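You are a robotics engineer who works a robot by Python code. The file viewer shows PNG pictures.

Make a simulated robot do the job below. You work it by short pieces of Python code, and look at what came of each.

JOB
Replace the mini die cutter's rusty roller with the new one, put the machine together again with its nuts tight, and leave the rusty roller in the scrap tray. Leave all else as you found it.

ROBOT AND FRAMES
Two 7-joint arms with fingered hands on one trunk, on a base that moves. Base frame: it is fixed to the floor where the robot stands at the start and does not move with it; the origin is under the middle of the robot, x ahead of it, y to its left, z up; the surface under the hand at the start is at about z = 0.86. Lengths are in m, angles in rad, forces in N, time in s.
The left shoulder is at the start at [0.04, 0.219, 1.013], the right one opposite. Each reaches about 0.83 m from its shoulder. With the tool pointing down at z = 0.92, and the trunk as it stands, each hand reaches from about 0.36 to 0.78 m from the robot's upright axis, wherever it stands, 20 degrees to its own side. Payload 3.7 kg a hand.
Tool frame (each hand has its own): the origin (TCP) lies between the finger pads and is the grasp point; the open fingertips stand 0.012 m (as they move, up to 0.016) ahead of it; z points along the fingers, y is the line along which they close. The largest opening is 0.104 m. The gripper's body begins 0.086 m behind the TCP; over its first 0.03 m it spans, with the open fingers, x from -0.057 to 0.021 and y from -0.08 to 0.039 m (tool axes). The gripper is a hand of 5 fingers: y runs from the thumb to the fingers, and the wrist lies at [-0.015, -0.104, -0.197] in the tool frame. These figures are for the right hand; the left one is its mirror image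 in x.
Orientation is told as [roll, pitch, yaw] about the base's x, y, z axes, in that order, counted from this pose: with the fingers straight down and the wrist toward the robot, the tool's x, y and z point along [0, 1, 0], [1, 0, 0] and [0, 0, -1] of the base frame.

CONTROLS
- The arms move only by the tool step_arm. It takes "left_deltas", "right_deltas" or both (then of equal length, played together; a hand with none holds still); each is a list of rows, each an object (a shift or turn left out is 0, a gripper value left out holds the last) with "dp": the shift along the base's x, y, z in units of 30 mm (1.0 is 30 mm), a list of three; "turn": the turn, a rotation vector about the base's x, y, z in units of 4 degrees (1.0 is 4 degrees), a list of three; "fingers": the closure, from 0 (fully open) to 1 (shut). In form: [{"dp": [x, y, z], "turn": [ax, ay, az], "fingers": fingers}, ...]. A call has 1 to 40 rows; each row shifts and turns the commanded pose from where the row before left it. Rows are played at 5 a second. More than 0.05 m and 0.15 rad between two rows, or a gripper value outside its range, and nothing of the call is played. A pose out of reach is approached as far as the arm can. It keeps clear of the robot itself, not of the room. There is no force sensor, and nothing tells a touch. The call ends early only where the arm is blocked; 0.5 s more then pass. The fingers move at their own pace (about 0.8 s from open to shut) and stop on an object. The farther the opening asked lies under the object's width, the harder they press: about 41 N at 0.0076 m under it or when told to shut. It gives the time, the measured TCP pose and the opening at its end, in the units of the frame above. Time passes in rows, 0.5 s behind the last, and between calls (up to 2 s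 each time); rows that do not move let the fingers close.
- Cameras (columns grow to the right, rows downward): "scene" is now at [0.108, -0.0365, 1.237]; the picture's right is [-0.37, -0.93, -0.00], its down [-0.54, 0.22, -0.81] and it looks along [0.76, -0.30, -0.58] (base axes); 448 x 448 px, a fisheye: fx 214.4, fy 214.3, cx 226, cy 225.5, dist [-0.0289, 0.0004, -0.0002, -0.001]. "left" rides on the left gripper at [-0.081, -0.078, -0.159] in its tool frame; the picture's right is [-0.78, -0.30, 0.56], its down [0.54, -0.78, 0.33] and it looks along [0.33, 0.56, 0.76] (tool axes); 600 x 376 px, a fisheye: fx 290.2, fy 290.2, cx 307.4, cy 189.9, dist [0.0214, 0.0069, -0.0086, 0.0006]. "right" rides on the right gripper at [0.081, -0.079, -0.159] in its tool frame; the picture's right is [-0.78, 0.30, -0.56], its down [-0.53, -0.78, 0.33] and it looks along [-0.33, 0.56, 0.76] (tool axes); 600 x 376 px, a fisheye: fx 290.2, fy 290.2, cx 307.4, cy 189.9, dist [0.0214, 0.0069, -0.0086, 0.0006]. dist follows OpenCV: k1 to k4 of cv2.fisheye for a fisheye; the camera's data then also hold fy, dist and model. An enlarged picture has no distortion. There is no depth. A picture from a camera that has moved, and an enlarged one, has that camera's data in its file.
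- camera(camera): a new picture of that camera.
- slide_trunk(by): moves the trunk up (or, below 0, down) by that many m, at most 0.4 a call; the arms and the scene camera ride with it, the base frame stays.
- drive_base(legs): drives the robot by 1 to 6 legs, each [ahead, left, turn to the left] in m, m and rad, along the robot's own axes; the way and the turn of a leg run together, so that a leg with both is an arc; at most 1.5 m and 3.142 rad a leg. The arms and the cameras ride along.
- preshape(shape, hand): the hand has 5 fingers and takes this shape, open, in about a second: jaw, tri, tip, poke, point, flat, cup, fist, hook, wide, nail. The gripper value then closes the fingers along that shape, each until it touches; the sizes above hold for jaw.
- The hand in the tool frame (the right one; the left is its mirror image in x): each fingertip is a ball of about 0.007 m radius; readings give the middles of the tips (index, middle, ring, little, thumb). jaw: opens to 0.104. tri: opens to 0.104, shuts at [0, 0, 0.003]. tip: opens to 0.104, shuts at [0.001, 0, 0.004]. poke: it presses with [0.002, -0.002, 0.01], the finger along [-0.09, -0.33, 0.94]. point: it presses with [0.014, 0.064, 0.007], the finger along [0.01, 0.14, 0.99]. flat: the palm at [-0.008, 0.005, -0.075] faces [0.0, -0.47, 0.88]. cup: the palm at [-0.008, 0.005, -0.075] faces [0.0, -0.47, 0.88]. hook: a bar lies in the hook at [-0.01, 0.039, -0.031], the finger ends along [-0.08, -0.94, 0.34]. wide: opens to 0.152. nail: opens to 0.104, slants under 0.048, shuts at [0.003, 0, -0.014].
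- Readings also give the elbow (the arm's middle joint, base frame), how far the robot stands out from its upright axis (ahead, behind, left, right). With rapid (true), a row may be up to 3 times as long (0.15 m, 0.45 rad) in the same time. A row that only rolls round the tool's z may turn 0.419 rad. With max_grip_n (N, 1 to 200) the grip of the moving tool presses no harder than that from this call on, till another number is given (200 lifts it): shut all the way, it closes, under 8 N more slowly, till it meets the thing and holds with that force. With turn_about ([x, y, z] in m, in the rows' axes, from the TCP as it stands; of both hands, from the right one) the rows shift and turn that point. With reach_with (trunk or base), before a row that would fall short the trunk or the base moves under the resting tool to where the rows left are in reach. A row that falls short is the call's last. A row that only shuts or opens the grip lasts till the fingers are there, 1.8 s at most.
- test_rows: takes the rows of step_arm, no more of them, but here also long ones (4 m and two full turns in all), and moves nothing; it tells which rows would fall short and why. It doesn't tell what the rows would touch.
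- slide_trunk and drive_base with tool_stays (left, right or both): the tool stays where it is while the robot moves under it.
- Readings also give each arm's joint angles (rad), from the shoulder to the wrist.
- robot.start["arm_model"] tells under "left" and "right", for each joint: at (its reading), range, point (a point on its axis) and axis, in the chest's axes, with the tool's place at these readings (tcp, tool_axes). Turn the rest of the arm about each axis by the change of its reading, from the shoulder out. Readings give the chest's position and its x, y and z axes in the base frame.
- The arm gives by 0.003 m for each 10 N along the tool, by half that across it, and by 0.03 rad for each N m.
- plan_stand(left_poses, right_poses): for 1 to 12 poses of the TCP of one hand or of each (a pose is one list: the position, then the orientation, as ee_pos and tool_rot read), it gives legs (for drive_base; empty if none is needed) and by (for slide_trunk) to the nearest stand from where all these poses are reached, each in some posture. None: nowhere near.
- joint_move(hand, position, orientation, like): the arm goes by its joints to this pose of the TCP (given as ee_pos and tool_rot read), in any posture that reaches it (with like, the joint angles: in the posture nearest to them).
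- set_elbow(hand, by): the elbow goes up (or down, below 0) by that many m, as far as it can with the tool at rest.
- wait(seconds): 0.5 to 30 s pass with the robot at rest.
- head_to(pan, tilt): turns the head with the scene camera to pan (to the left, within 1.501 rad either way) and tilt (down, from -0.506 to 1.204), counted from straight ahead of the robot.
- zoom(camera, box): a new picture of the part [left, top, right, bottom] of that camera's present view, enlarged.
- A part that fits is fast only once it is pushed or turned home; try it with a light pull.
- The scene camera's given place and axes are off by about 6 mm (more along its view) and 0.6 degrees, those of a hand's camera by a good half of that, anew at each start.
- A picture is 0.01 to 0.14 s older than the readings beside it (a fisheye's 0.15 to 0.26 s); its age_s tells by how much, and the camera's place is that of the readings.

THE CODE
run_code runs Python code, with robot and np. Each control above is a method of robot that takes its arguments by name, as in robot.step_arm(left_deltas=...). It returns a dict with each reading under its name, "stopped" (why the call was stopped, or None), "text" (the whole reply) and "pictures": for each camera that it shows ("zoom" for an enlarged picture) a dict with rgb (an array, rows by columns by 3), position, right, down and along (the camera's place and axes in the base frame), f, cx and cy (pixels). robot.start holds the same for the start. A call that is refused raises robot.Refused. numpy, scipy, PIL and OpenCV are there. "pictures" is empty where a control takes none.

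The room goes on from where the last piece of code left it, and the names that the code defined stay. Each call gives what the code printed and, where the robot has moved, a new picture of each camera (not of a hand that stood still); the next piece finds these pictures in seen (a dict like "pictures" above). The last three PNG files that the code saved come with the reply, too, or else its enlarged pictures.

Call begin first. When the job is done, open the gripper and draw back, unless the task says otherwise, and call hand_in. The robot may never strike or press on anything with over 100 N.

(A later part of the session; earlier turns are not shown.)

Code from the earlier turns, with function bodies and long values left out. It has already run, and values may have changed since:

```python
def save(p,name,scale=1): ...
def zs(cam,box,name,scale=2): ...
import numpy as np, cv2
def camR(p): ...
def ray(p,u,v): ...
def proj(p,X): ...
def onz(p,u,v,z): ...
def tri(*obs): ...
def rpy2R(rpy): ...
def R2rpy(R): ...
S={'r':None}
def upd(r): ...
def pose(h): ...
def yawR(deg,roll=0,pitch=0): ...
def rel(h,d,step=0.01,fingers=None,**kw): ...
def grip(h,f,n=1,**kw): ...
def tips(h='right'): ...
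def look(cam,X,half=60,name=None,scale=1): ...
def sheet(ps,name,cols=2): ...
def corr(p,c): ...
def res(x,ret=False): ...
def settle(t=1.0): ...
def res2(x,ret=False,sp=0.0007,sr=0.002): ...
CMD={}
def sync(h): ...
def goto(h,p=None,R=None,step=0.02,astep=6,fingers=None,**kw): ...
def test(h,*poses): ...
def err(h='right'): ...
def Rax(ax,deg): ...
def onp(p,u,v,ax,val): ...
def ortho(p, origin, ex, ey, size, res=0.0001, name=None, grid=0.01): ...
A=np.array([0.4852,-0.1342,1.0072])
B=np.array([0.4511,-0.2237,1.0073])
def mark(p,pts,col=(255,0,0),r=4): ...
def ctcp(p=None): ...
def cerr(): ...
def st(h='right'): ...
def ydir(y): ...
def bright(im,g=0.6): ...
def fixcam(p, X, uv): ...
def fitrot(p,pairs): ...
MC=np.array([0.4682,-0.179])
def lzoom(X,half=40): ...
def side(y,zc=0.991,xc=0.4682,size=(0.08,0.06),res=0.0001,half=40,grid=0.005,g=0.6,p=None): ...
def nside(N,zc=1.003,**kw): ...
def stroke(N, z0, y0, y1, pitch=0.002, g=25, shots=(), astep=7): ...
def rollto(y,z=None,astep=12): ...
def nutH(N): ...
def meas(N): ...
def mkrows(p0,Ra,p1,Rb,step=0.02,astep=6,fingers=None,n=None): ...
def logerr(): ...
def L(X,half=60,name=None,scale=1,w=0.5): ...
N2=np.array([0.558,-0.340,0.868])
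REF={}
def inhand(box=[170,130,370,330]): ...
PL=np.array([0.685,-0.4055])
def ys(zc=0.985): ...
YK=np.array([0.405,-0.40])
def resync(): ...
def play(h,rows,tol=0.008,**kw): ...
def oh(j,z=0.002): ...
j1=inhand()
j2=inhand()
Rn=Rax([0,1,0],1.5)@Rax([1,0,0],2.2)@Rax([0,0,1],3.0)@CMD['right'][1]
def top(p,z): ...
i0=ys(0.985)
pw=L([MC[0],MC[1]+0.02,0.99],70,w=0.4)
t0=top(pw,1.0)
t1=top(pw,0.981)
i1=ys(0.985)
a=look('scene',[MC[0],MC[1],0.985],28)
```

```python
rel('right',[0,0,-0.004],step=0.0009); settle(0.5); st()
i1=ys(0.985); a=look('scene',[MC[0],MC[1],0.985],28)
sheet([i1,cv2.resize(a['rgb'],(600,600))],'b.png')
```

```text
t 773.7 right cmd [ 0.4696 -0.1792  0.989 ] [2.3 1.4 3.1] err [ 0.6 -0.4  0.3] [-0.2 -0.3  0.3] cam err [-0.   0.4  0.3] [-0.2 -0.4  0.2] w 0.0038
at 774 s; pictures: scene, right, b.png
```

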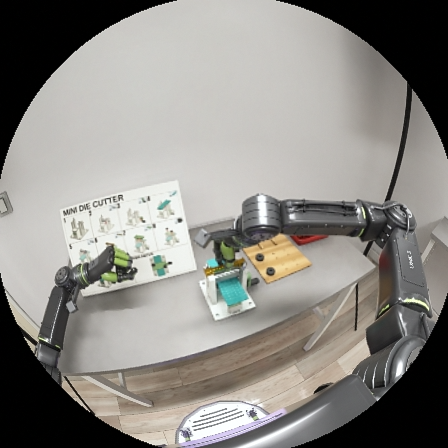

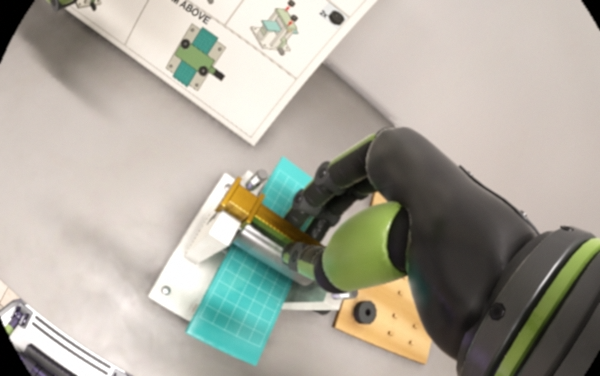

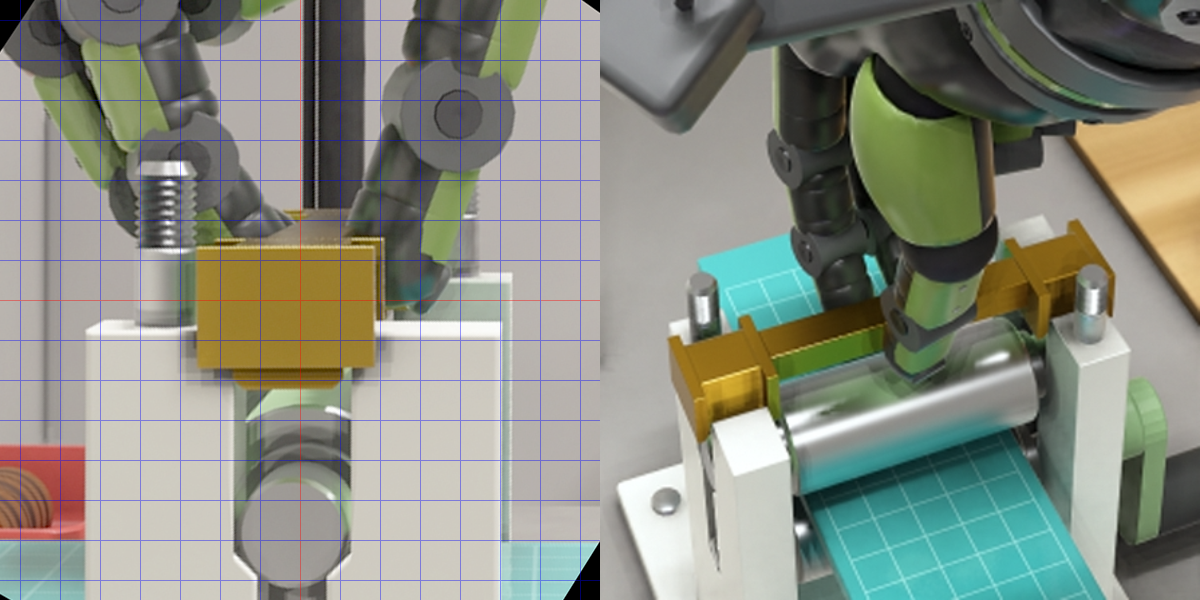

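```python
rel('right',[-0.0006,0,-0.005],step=0.001); settle(0.5); st(); i0=ys(0.975)
assert S['r']['right_gripper_width']>0.002
rel('right',[0,0,-0.0057],step=0.001); settle(0.5); st(); i1=ys(0.975)
play('right',[{'fingers':f} for f in (0.92,0.88,0.84,0.78,0.70)]); settle(0.5)
rel('right',[0,0,0.06],step=0.008); goto('right',[MC[0]+0.03,MC[1]-0.01,1.06],yawR(0)); settle(); st()
i2=ys(0.975); a=look('scene',[MC[0],MC[1],0.975],28)
sheet([i0,i1,i2,cv2.resize(a['rgb'],(600,600))],'b.png')
```

```text
t 775.7 right cmd [ 0.469  -0.1792  0.9839] [2.3 1.4 3.1] err [0.3 1.  0.4] [-0.2 -0.3  0.3] cam err [ 1.4 -0.5 -1.3] [-0.2 -0.3  0.3] w 0.0036
t 777.6 right cmd [ 0.469  -0.1792  0.9782] [2.3 1.4 3.1] err [-0.6 -0.7  2.1] [-0.3 -0.2  0.2] cam err [ 0.9 -0.4  1. ] [-0.2 -0.4  0.2] w 0.0036
t 784.3 right cmd [ 0.4981 -0.1891  1.0601] [0. 0. 0.] err [0.8 0.9 0.1] [-0.4 -0.1  0.1] cam err [ 0.2  2.4 -1. ] [-0.2 -0.1 -0.1] w 0.0321
at 784 s; pictures: scene, right, b.png
```

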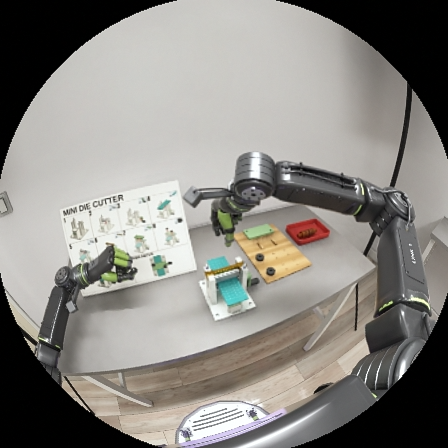

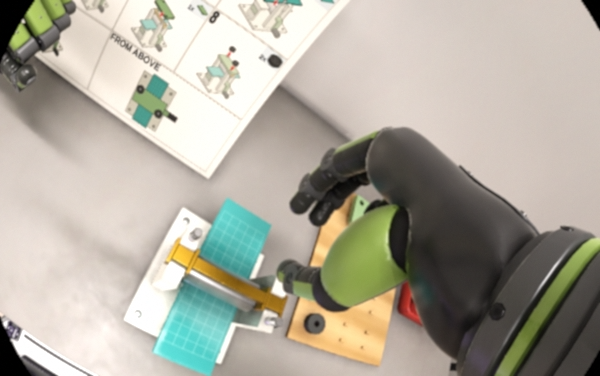

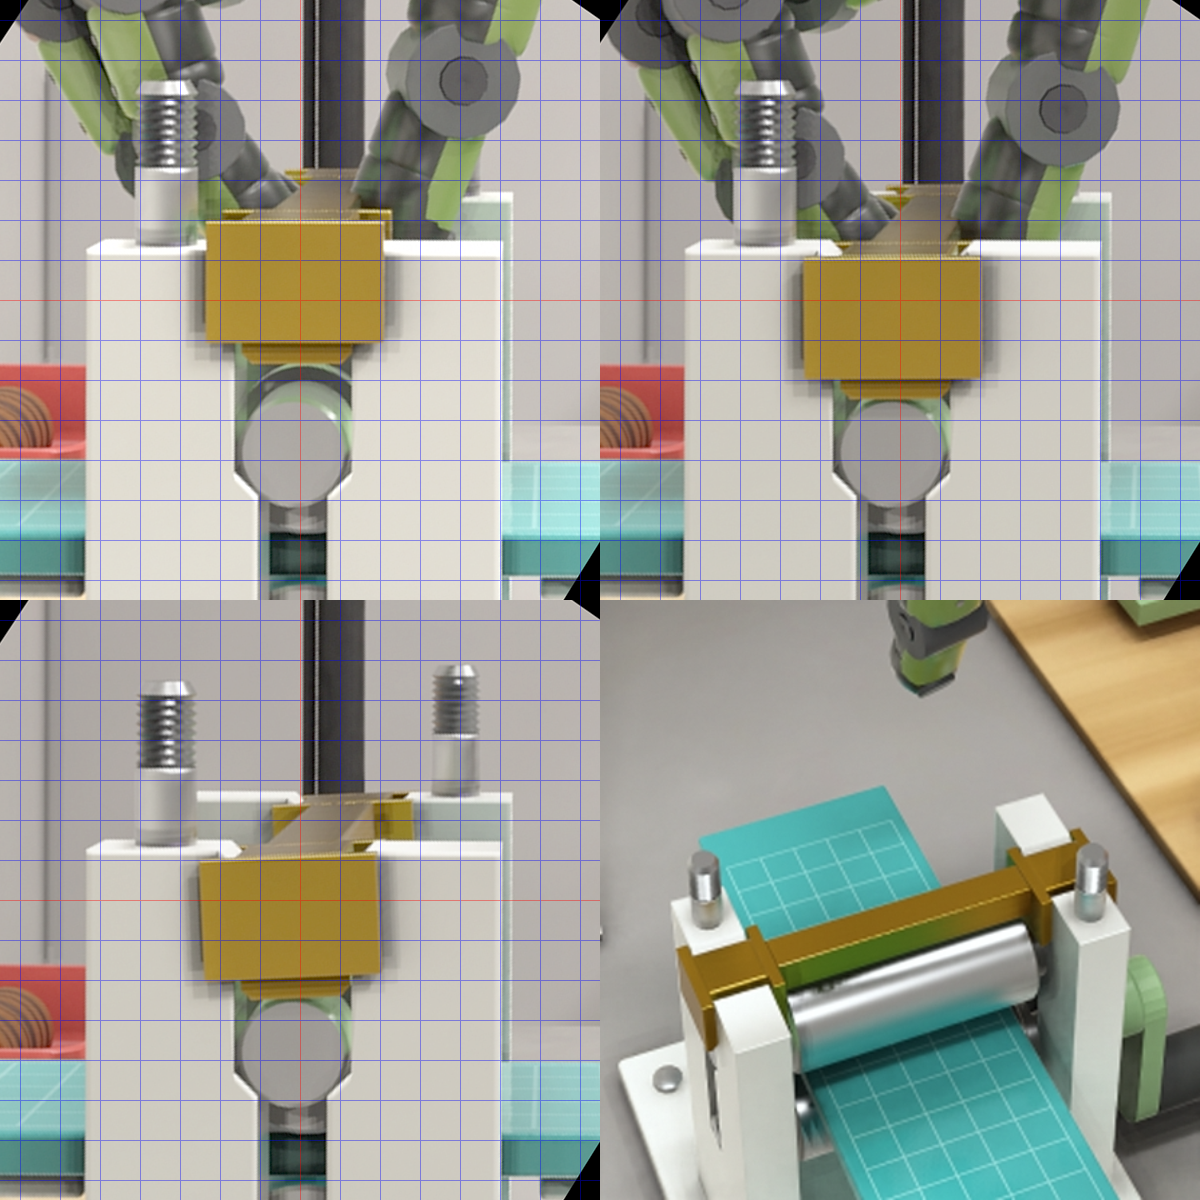

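```python
goto('right',[0.58,-0.32,1.04],yawR(0.3),fingers=0.28); goto('right',[PL[0],PL[1],0.94],step=0.015); settle(0.5); st()
goto('right',REF['plate_rest_cmd']+[0,-0.0003,-0.0005],step=0.006); settle(); st()
j=inhand()
def op(j,z=-0.002): return ortho(j,[0.01,0,z],[-1,0,0],[0,1,0],(0.11,0.07),0.000125,grid=0.005)
sheet([op(j),op(REF['plate_rest'])],'a.png',cols=1)
```

```text
t 789.9 right cmd [ 0.685  -0.4054  0.9401] [0.  0.  0.3] err [-0.3  0.4 -1.7] [-0.2 -0.1  0.3] cam err [ 0.2 -0.6 -1.6] [-0.3 -0.2  0.3] w 0.0722
t 793.4 right cmd [ 0.685  -0.406   0.8861] [0.  0.  0.3] err [0.6 1.5 0.7] [-0.2 -0.1  0.3] cam err [ 0.2  0.8 -1. ] [-0.2 -0.1  0.2] w 0.0722
at 793 s; pictures: scene, right, a.png
```

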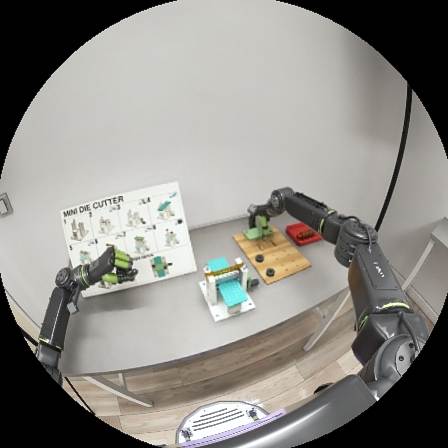

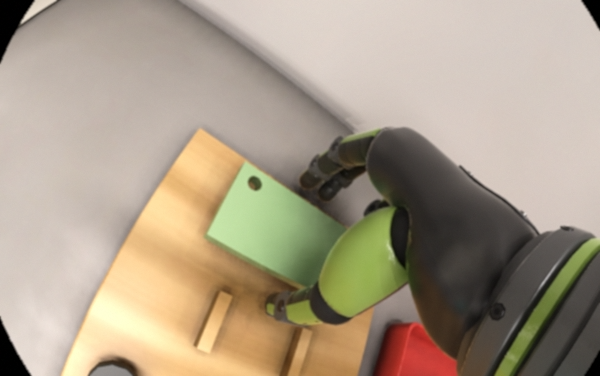

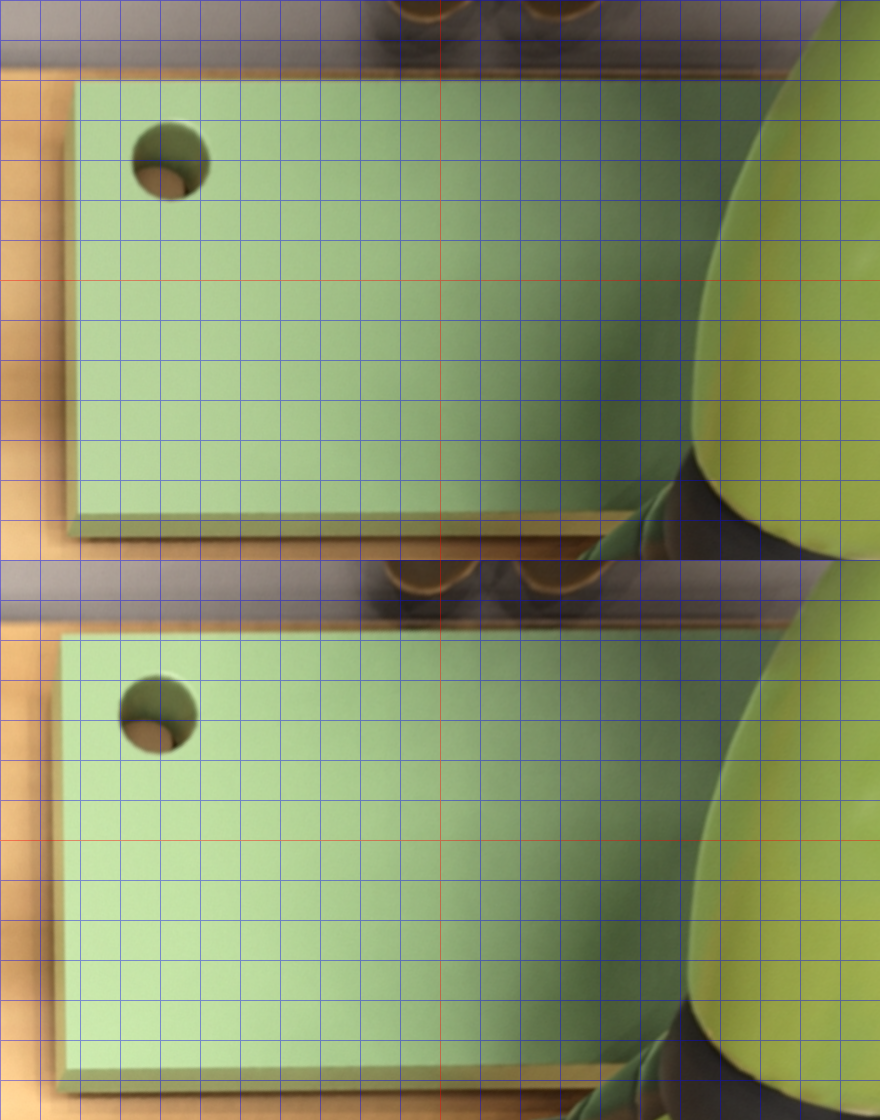

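```python
rel('right',[-0.0015,-0.0012,0],step=0.002); goto('right',R=yawR(0.5)); settle(0.5)
grip('right',1,max_grip_n=15); settle(0.5); st(); print(np.array(S['r']['right_fingertips'])[[0,1,4]])
rel('right',[0,0,0.012],step=0.002); settle(0.5); j1=inhand(); st()
assert S['r']['right_gripper_width']>0.04
goto('right',[PL[0],PL[1],0.98],step=0.012); goto('right',[0.53,-0.30,1.05],step=0.012); goto('right',[MC[0],MC[1],1.045],yawR(0),step=0.012)
goto('right',[MC[0],MC[1],1.0166],step=0.005); settle(); st()
j2=inhand(); i1=side(MC[1]+0.045,zc=1.0,size=(0.075,0.06),res=0.000125,half=40)
sheet([op(j1),op(j2),op(REF['plate'])],'a.png',cols=1)
sheet([i1,side(MC[1]+0.045,zc=1.0,size=(0.075,0.06),res=0.000125,p=REF['plate_side'])],'b.png')
```

```text
t 797.1 right cmd [ 0.6835 -0.4072  0.8861] [0.  0.  0.5] err [ 0.5 -0.1 -0.8] [-0.2 -0.1 -0. ] cam err [-0.   1.   0.2] [-0.4 -0.2  0. ] w 0.0479
[[ 0.0088  0.0327  0.0036]
 [-0.0089  0.0312  0.0034]
 [-0.0007 -0.0316  0.003 ]]
t 799.2 right cmd [ 0.6835 -0.4072  0.8981] [0.  0.  0.5] err [-1.9 -0.5  1.3] [-0.2 -0.1  0.1] cam err [0.1 1.1 0.4] [-0.2 -0.1 -0. ] w 0.0473
t 811.1 right cmd [ 0.4681 -0.1789  1.0166] [0. 0. 0.] err [ 0.4 -0.1 -0. ] [-0.2 -0.1  0.1] cam err [ 0.5  1.  -0.9] [-0.3 -0.   0. ] w 0.047
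at 811 s; pictures: scene, right, a.png, b.png
```

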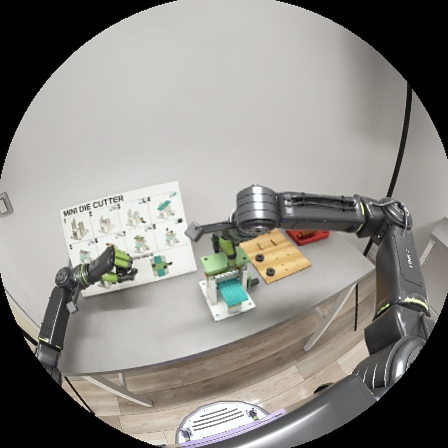

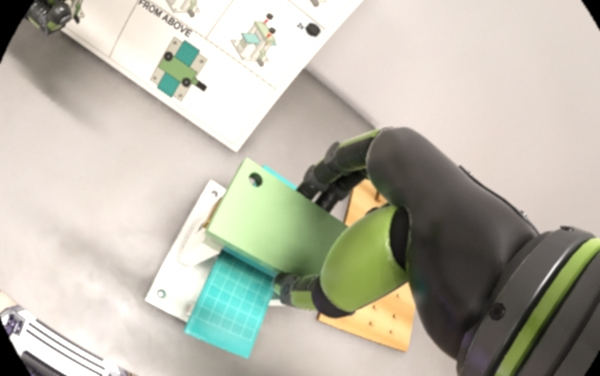

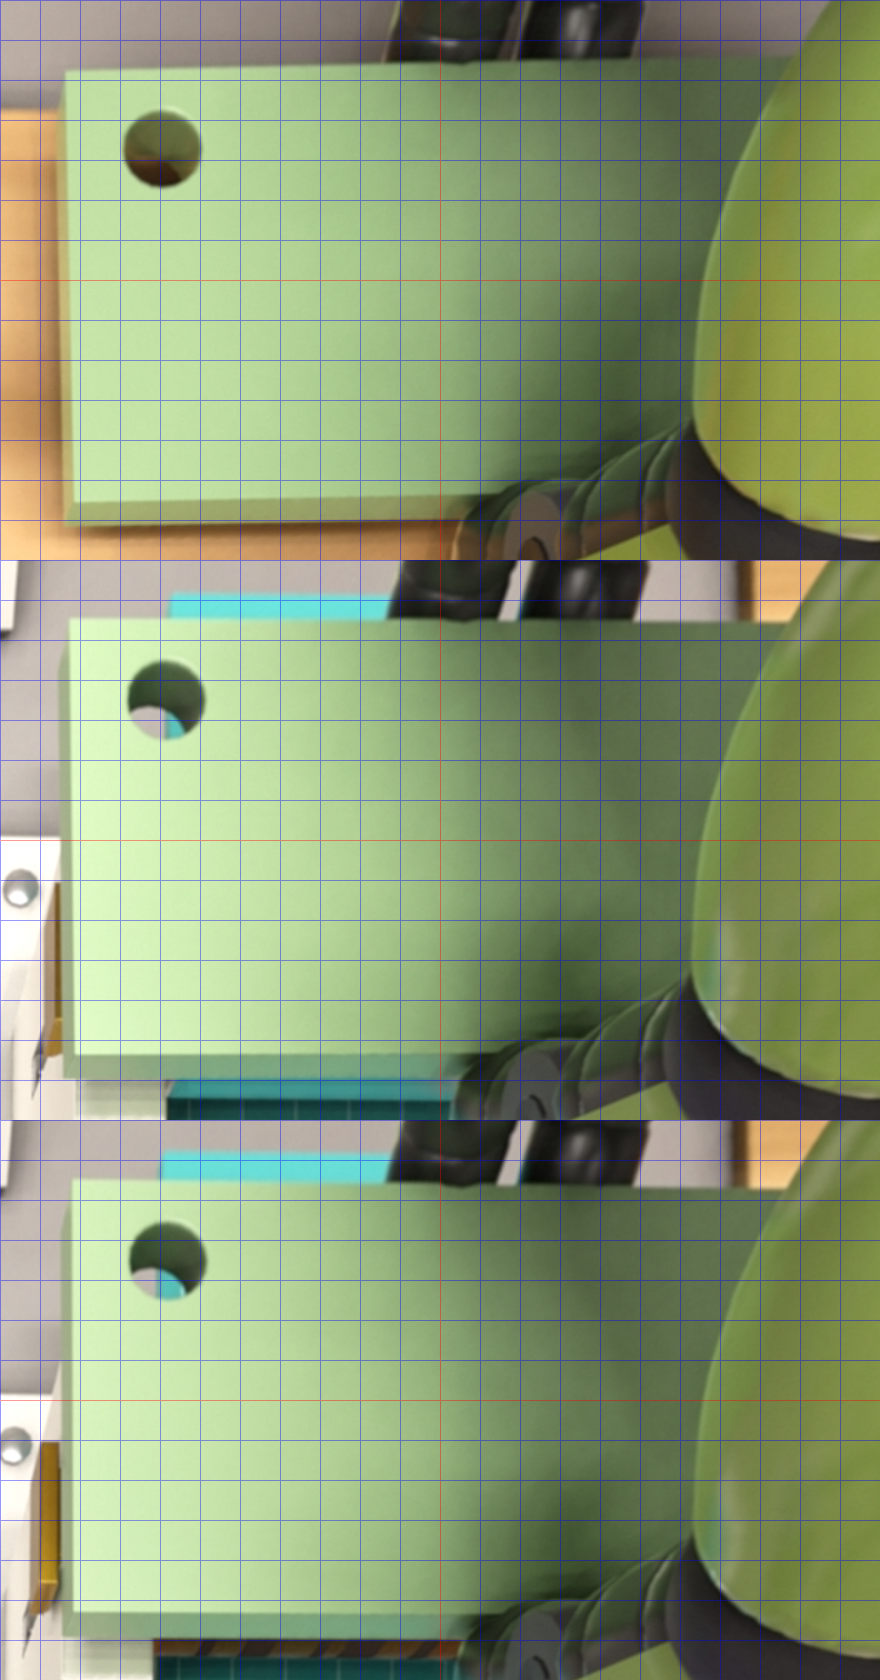

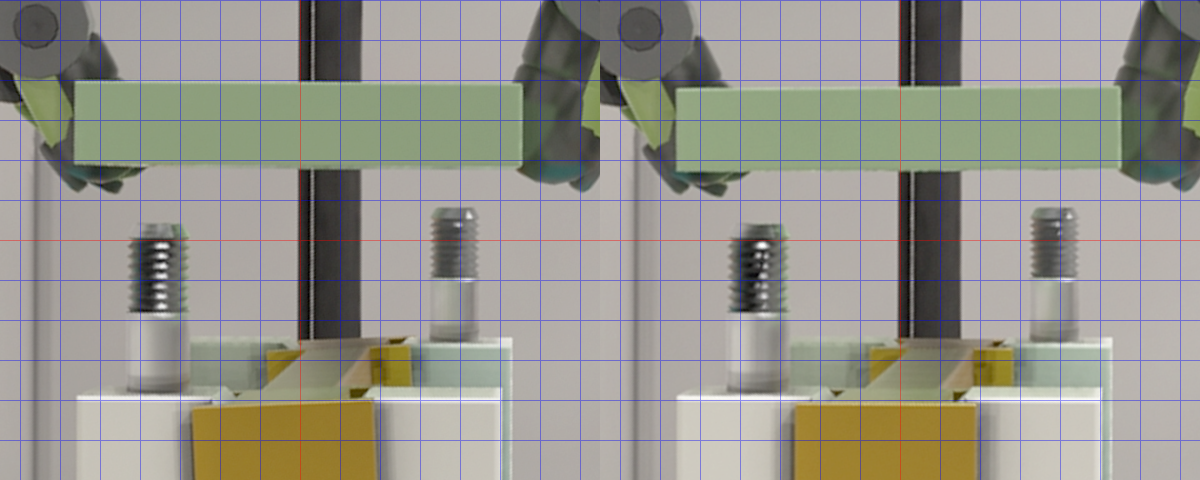

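```python
goto('right',CMD['right'][0]+[0.0012,0,-0.006],yawR(-0.3),step=0.0015); settle(); st()
def ps(): return side(MC[1]+0.045,zc=1.0,size=(0.075,0.06),res=0.000125,half=40)
i1=ps(); pw=L([MC[0]+0.01,MC[1]+0.035,1.0],50,w=0.4)
a=look('scene',[MC[0],MC[1],0.995],28)
def topA(p,z): return ortho(p,[A[0],A[1],z],[0,-1,0],[1,0,0],(0.06,0.048),0.0001,grid=0.005)
sheet([i1,cv2.resize(a['rgb'],(600,600)),topA(pw,1.0135),topA(pw,1.002)],'b.png')
```

```text
t 813.4 right cmd [ 0.4693 -0.1789  1.0106] [ 0.   0.  -0.3] err [ 0.2  2.  -0.3] [-0.2 -0.1  0.4] cam err [-0.6  1.2 -0.5] [-0.3 -0.1  0.4] w 0.047
at 813 s; pictures: scene, right, b.png
```

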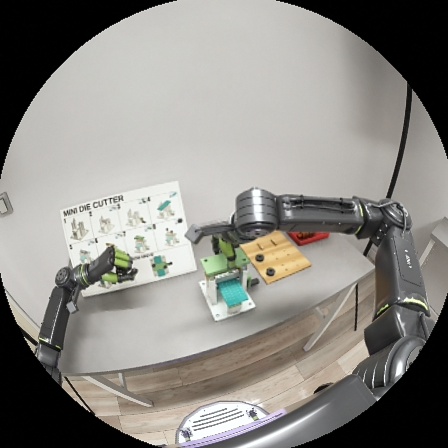

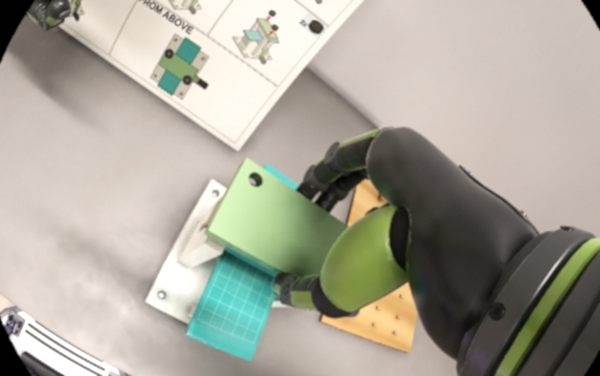

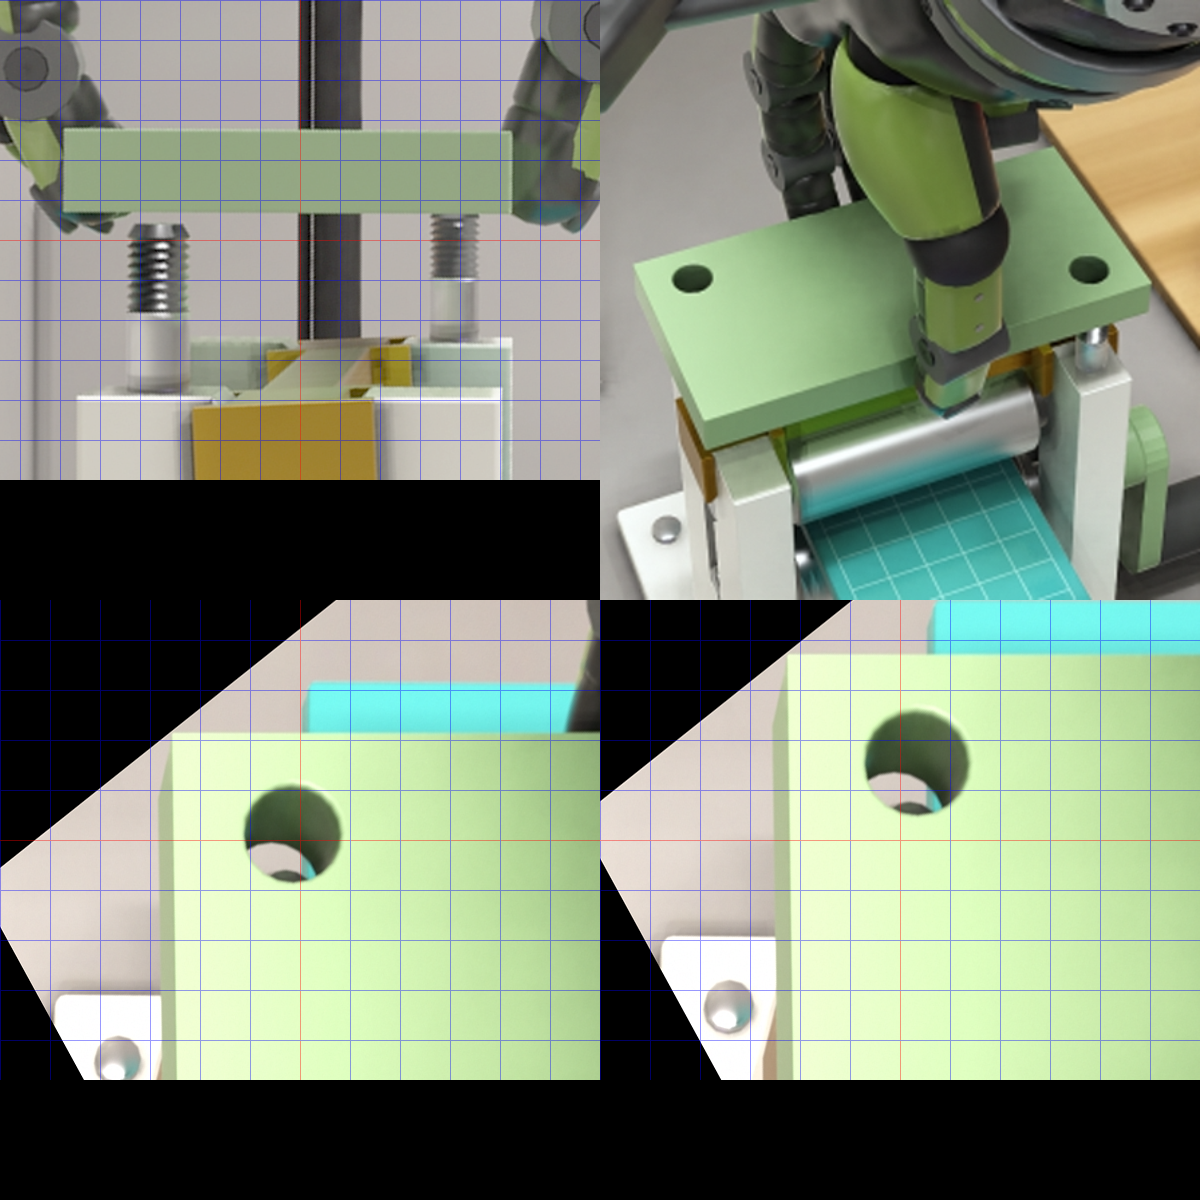

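```python
rel('right',[0,-0.0015,0],step=0.002); settle(0.5)
rel('right',[0,0,-0.006],step=0.0009); settle(0.5); st()
i1=ps(); pw=L([MC[0]+0.01,MC[1]+0.035,1.0],50,w=0.4)
a=look('scene',[MC[0],MC[1],0.995],28)
sheet([i1,cv2.resize(a['rgb'],(600,600)),topA(pw,1.0075),topA(pw,1.002)],'b.png')
```

```text
t 816.8 right cmd [ 0.4693 -0.1804  1.0046] [ 0.   0.  -0.3] err [0.3 1.2 0.9] [-0.3  0.1  0.2] cam err [0.3 1.  0.8] [-0.5 -0.   0.3] w 0.0476
at 817 s; pictures: scene, right, b.png
```

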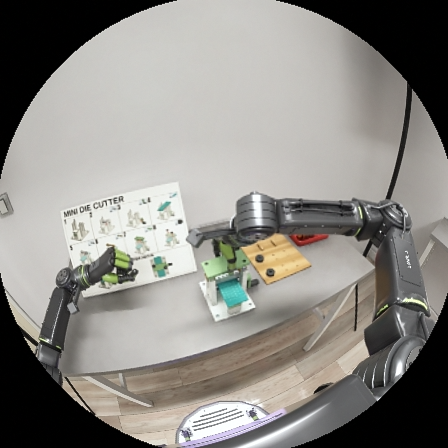

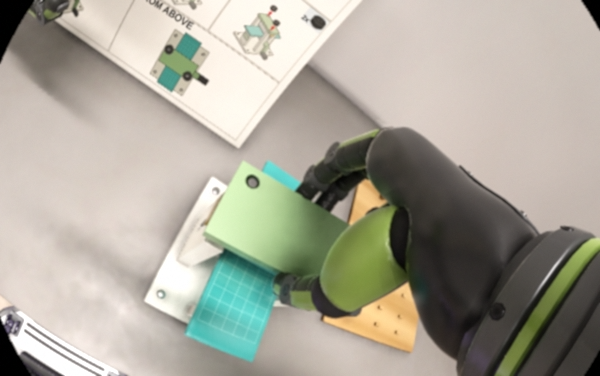

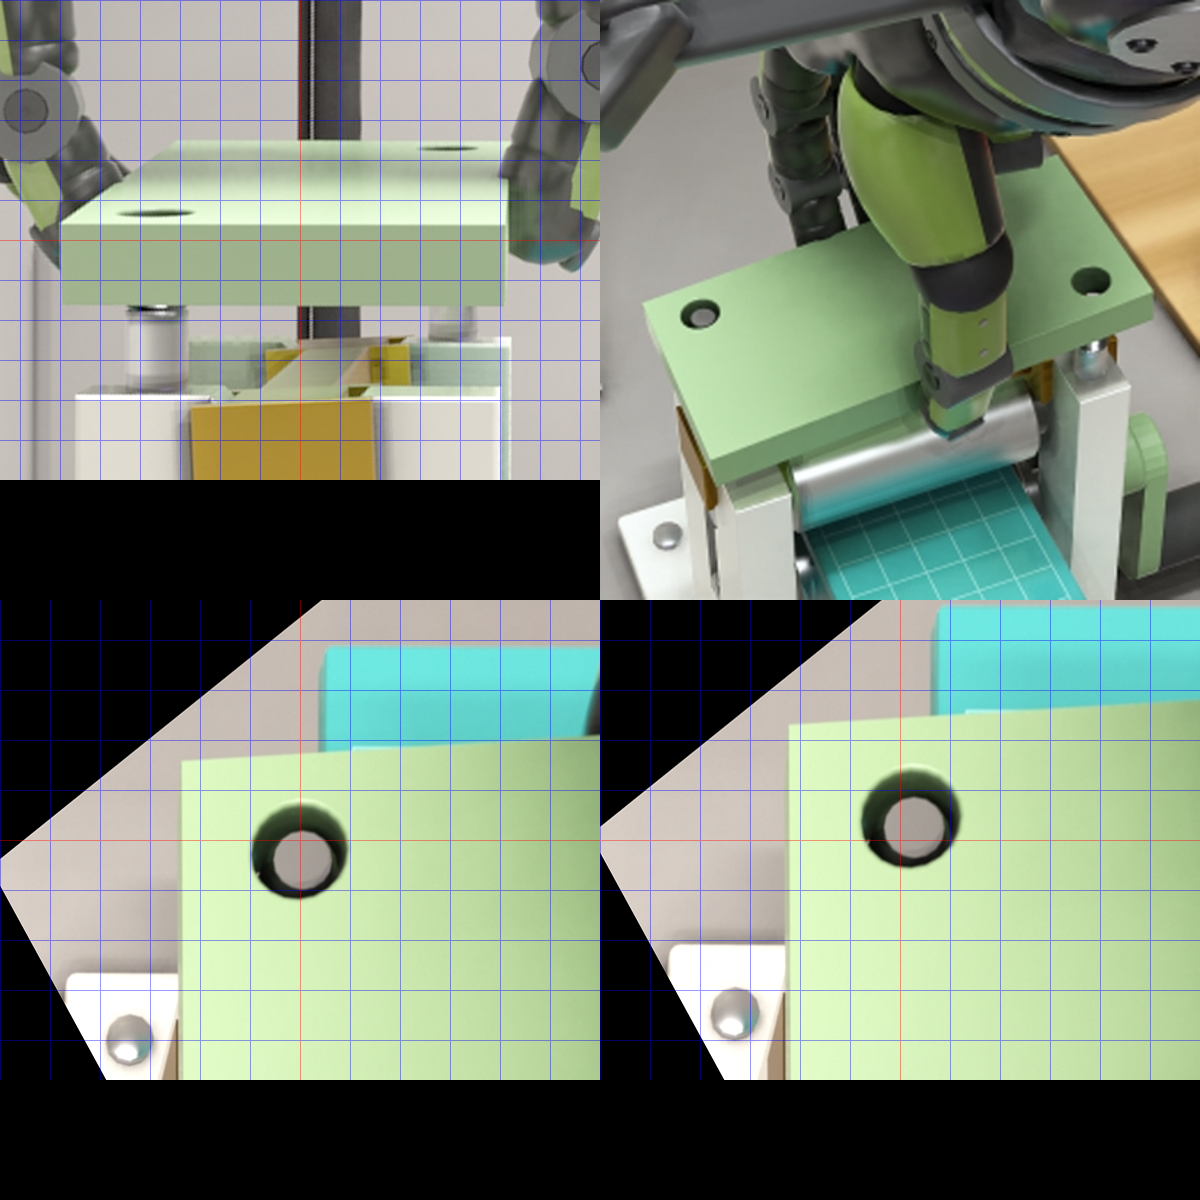

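```python
goto('right',R=Rax([1,0,0],3)@CMD['right'][1],astep=0.5); settle(0.5); st()
i1=ps(); a=look('scene',[MC[0],MC[1],0.995],28); pw=L([MC[0]+0.01,MC[1]+0.035,1.0],50,w=0.4)
i2=side(B[1],zc=1.0,xc=0.455,size=(0.06,0.048),res=0.0001,half=28)
sheet([i1,cv2.resize(a['rgb'],(600,600)),i2,topA(pw,1.002)],'b.png')
```

```text
t 818.7 right cmd [ 0.4693 -0.1804  1.0046] [ 3.   0.  -0.3] err [ 0.7  1.3 -0. ] [-0.5 -0.2  0.1] cam err [0.8 1.6 0.1] [-0.6 -0.3  0.1] w 0.0473
at 819 s; pictures: scene, b.png
```

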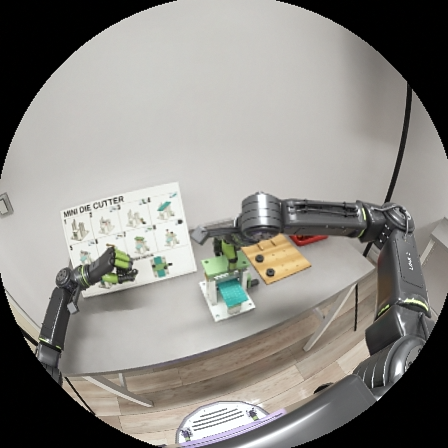

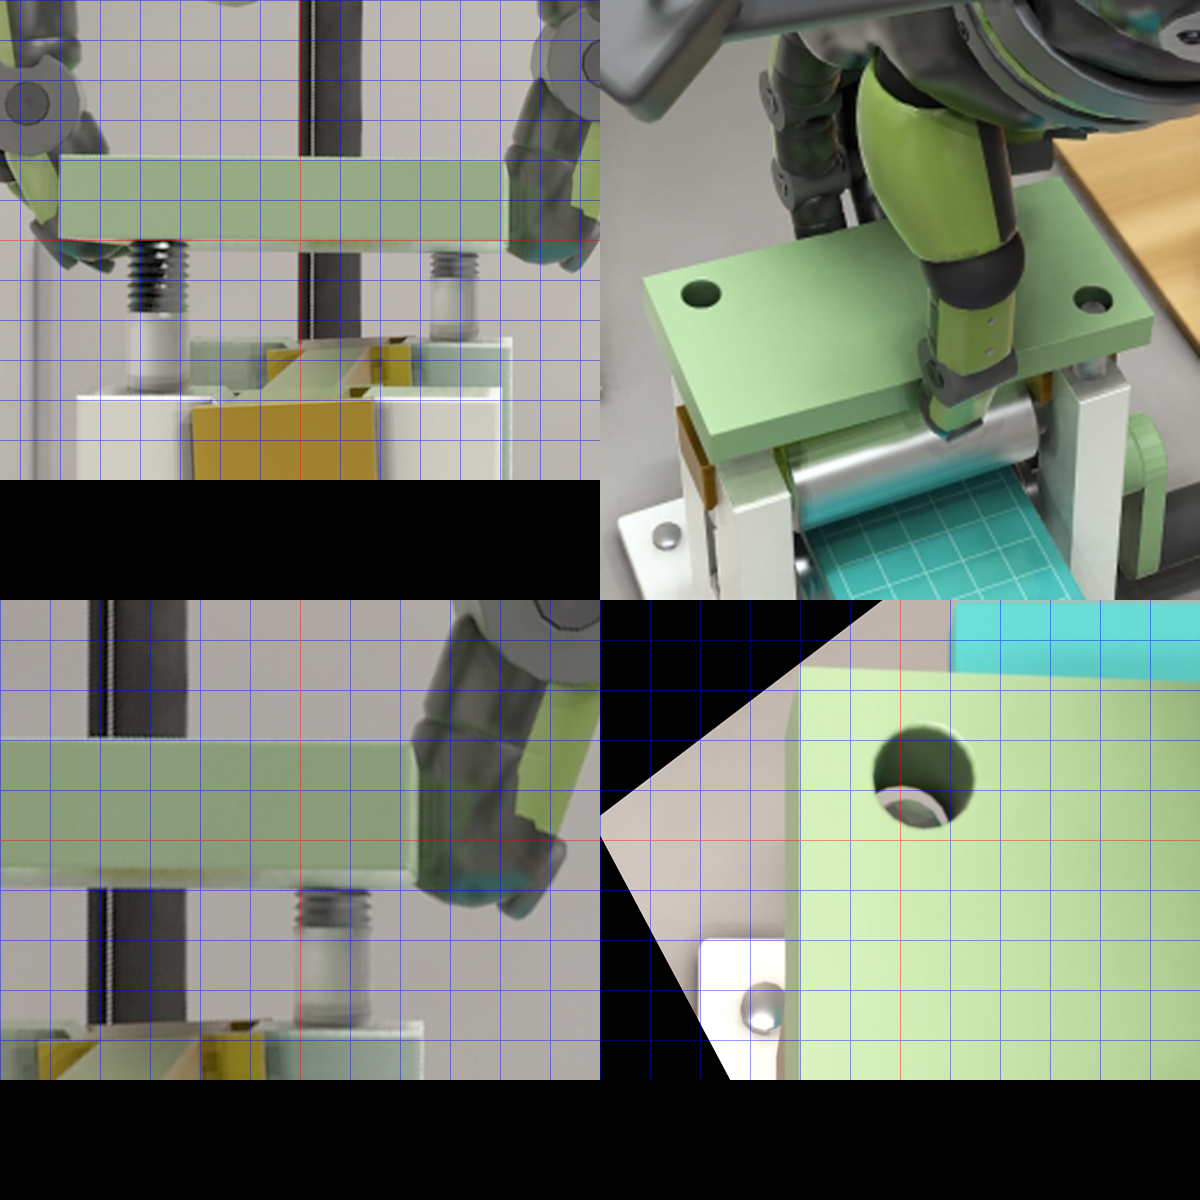

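```python
goto('right',CMD['right'][0]+[-0.0003,0,-0.003],Rax([1,0,0],-2.4)@CMD['right'][1],astep=0.5); settle(0.5); st(); i0=ps()
rel('right',[0,0,-0.006],step=0.0009); settle(0.5); st(); i1=ps()
rel('right',[0,0,-0.005],step=0.0009); settle(0.5); st(); i2=ps()
a=look('scene',[MC[0],MC[1],0.995],28)
sheet([i0,i1,i2,cv2.resize(a['rgb'],(600,600))],'b.png')
```

```text
t 820.7 right cmd [ 0.469  -0.1804  1.0016] [ 0.6  0.  -0.3] err [-1.3  1.1 -0.3] [-0.1 -0.2  0.2] cam err [-0.1  1.6 -0.5] [-0.1 -0.3  0.2] w 0.0473
t 822.8 right cmd [ 0.469  -0.1804  0.9956] [ 0.6  0.  -0.3] err [-0.9  0.5  0.3] [-0.1 -0.2  0.1] cam err [-0.5  1.   0.2] [-0.2 -0.2  0. ] w 0.0471
t 824.8 right cmd [ 0.469  -0.1804  0.9905] [ 0.6  0.  -0.3] err [-1.3  1.2 -0.8] [-0.  -0.1  0.2] cam err [ 1.   2.6 -1.5] [-0.  -0.2  0.3] w 0.0469
at 825 s; pictures: scene, right, b.png
```

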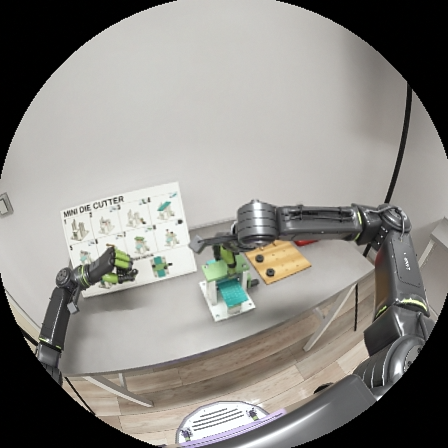

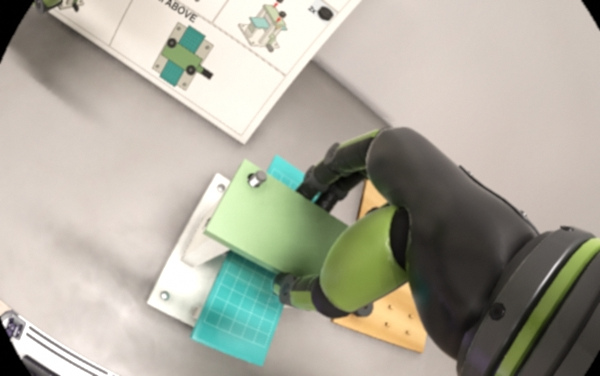

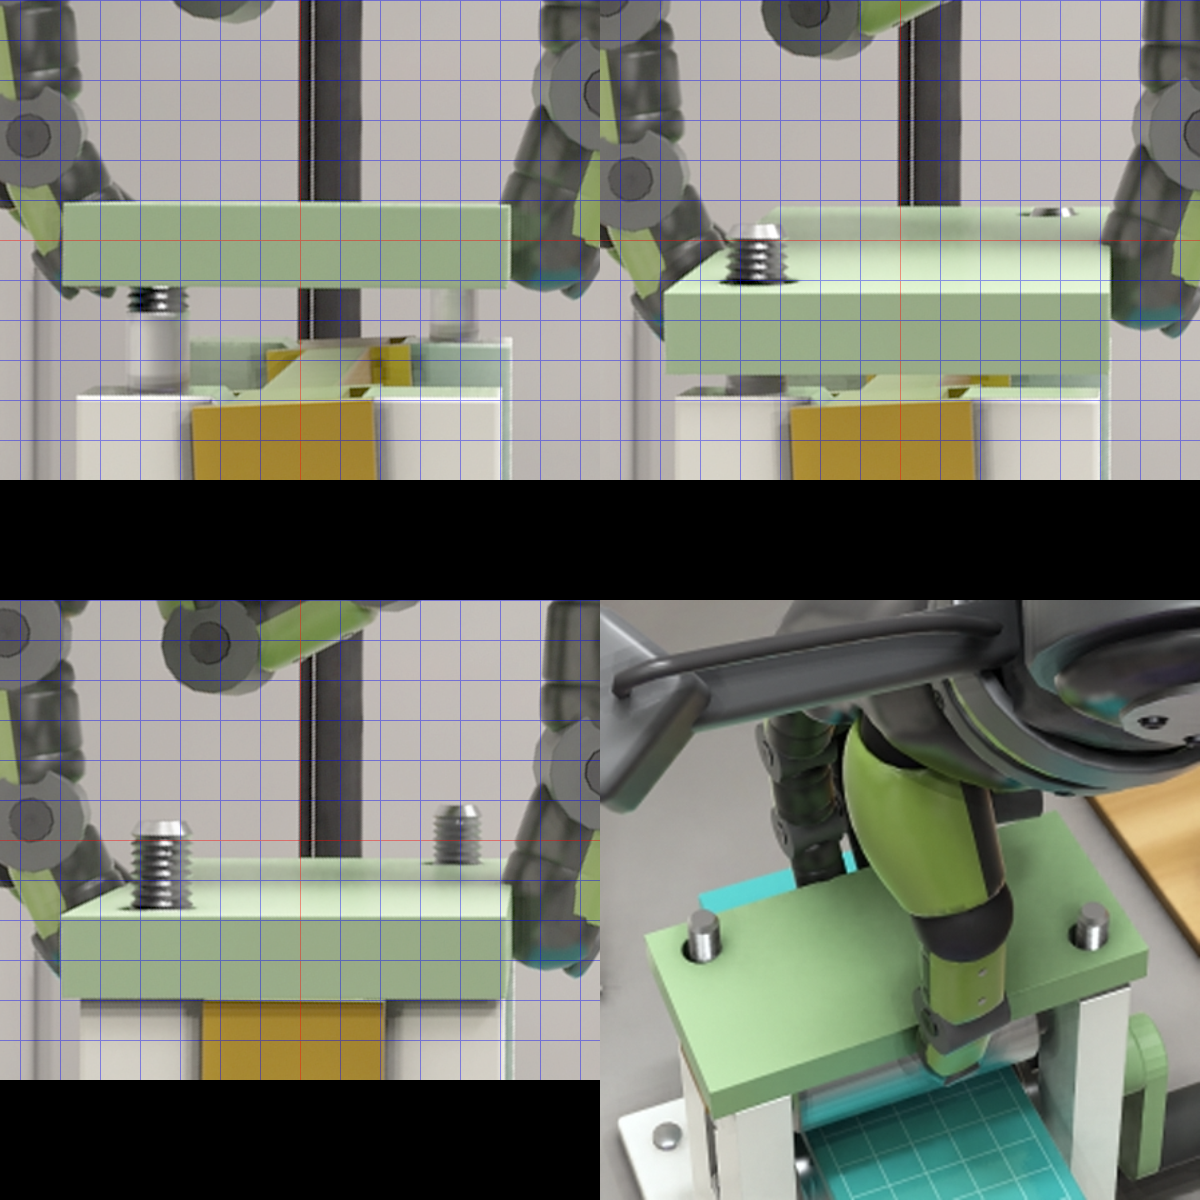

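```python
rel('right',[-0.0003,0,-0.0012],step=0.0006); settle(0.5); st()
play('right',[{'fingers':f} for f in (0.52,0.48,0.44,0.38,0.30)]); settle(0.5)
rel('right',[0,0,0.05],step=0.008); goto('right',[MC[0]+0.02,MC[1]-0.02,1.06],yawR(0)); settle(); st()
i2=ps(); pw=L([MC[0],MC[1],0.99],85,w=0.4)
sheet([i2,cv2.resize(look('scene',[MC[0],MC[1],0.975],28)['rgb'],(600,600))],'b.png')
ortho(pw,[MC[0],MC[1],0.991],[0,-1,0],[1,0,0],(0.13,0.07),0.000125,grid=0.005,name='a.png')
```

```text
t 826.4 right cmd [ 0.4687 -0.1804  0.9893] [ 0.6  0.  -0.3] err [0.8 0.9 1.3] [-0.  -0.1  0.2] cam err [ 2.   1.1 -0.4] [-0.1 -0.3  0.2] w 0.0467
t 832.9 right cmd [ 0.4882 -0.199   1.0601] [ 0.  0. -0.] err [0.4 0.2 1.1] [-0.2  0.1  0.2] cam err [2.6 0.8 0.3] [-0.2 -0.   0.3] w 0.0735
at 833 s; pictures: scene, right, b.png, a.png
```

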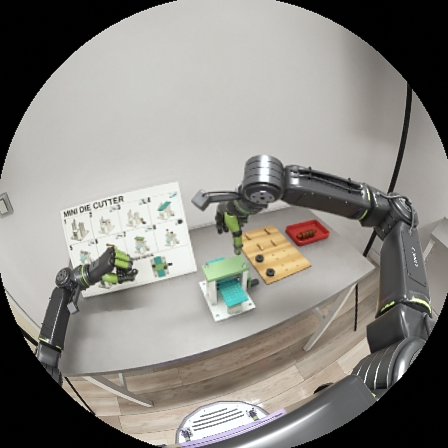

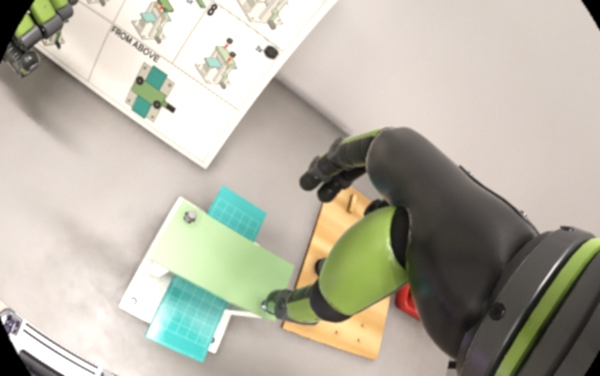

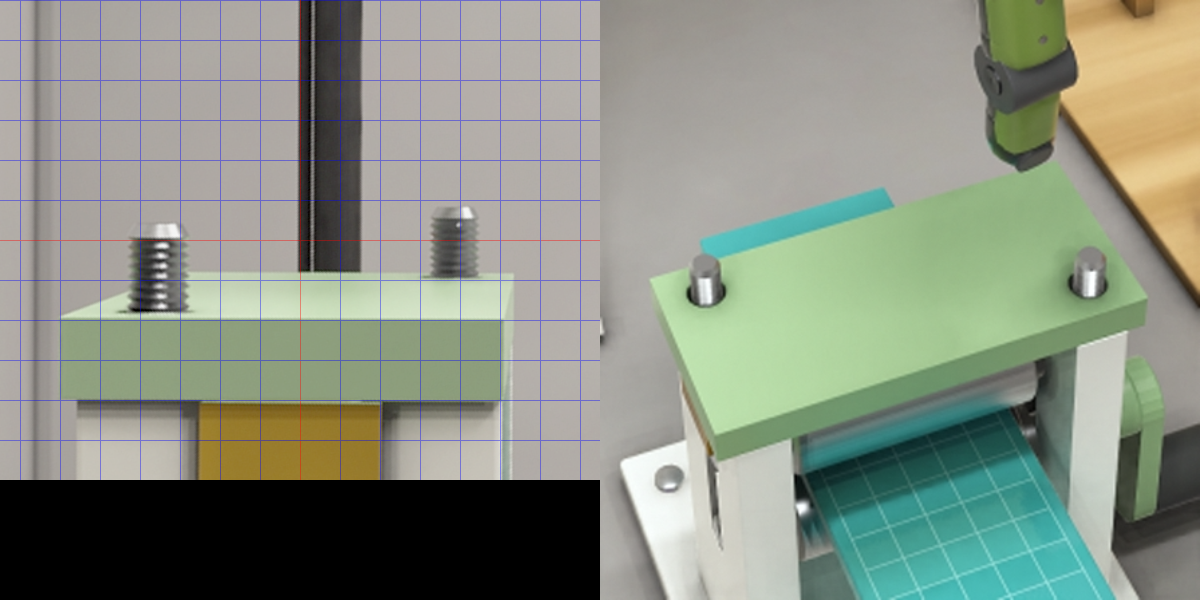

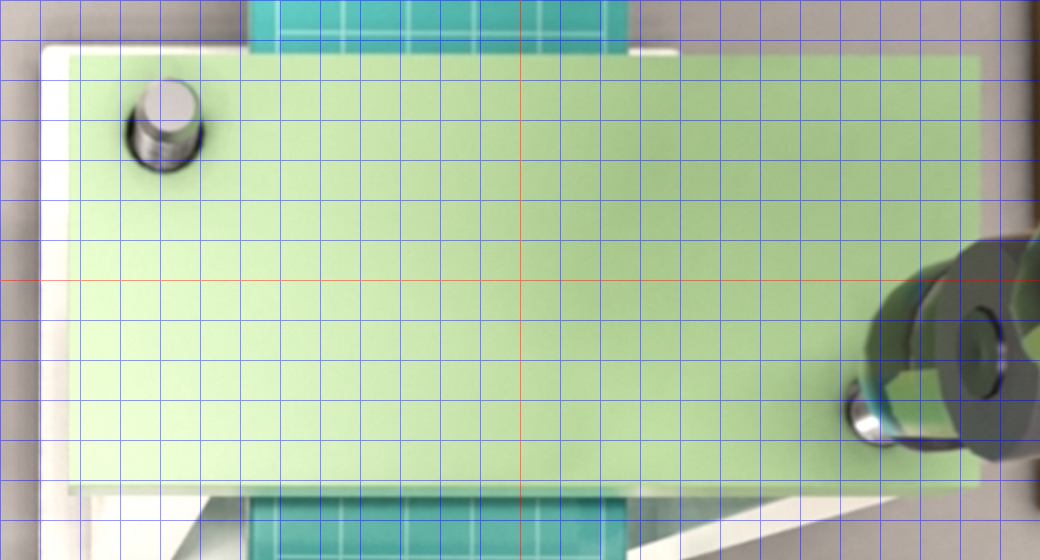

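```python
CMD['right'][0]+=np.array([0.2,0.9,0.0])/1000
goto('right',[N2[0],N2[1],1.04],yawR(0),fingers=0.55); goto('right',[0.5588,-0.3404,0.92],step=0.012); settle(0.5); st()
goto('right',[0.5588,-0.3404,0.8828],step=0.005); settle(); st()
def on(j,z=-0.0022): return bright(ortho(j,[0,0,z],[-1,0,0],[0,1,0],(0.06,0.06),0.0001,grid=0.005))
NB=[255,185,355,285]
j=inhand(NB); sheet([on(j)],'a.png',cols=1)
```

```text
t 838.3 right cmd [ 0.5589 -0.3403  0.92  ] [ 0.  0. -0.] err [-0.3 -1.2 -0.4] [-0.2  0.1  0.2] cam err [ 0.1 -0.3 -1. ] [-0.2  0.   0.3] w 0.0469
t 841.1 right cmd [ 0.5589 -0.3403  0.8828] [ 0.  0. -0.] err [-0.5 -0.7  0.3] [-0.2  0.1  0.2] cam err [ 0.4 -1.  -0.1] [-0.1  0.   0.2] w 0.0469
at 841 s; pictures: scene, right, a.png
```

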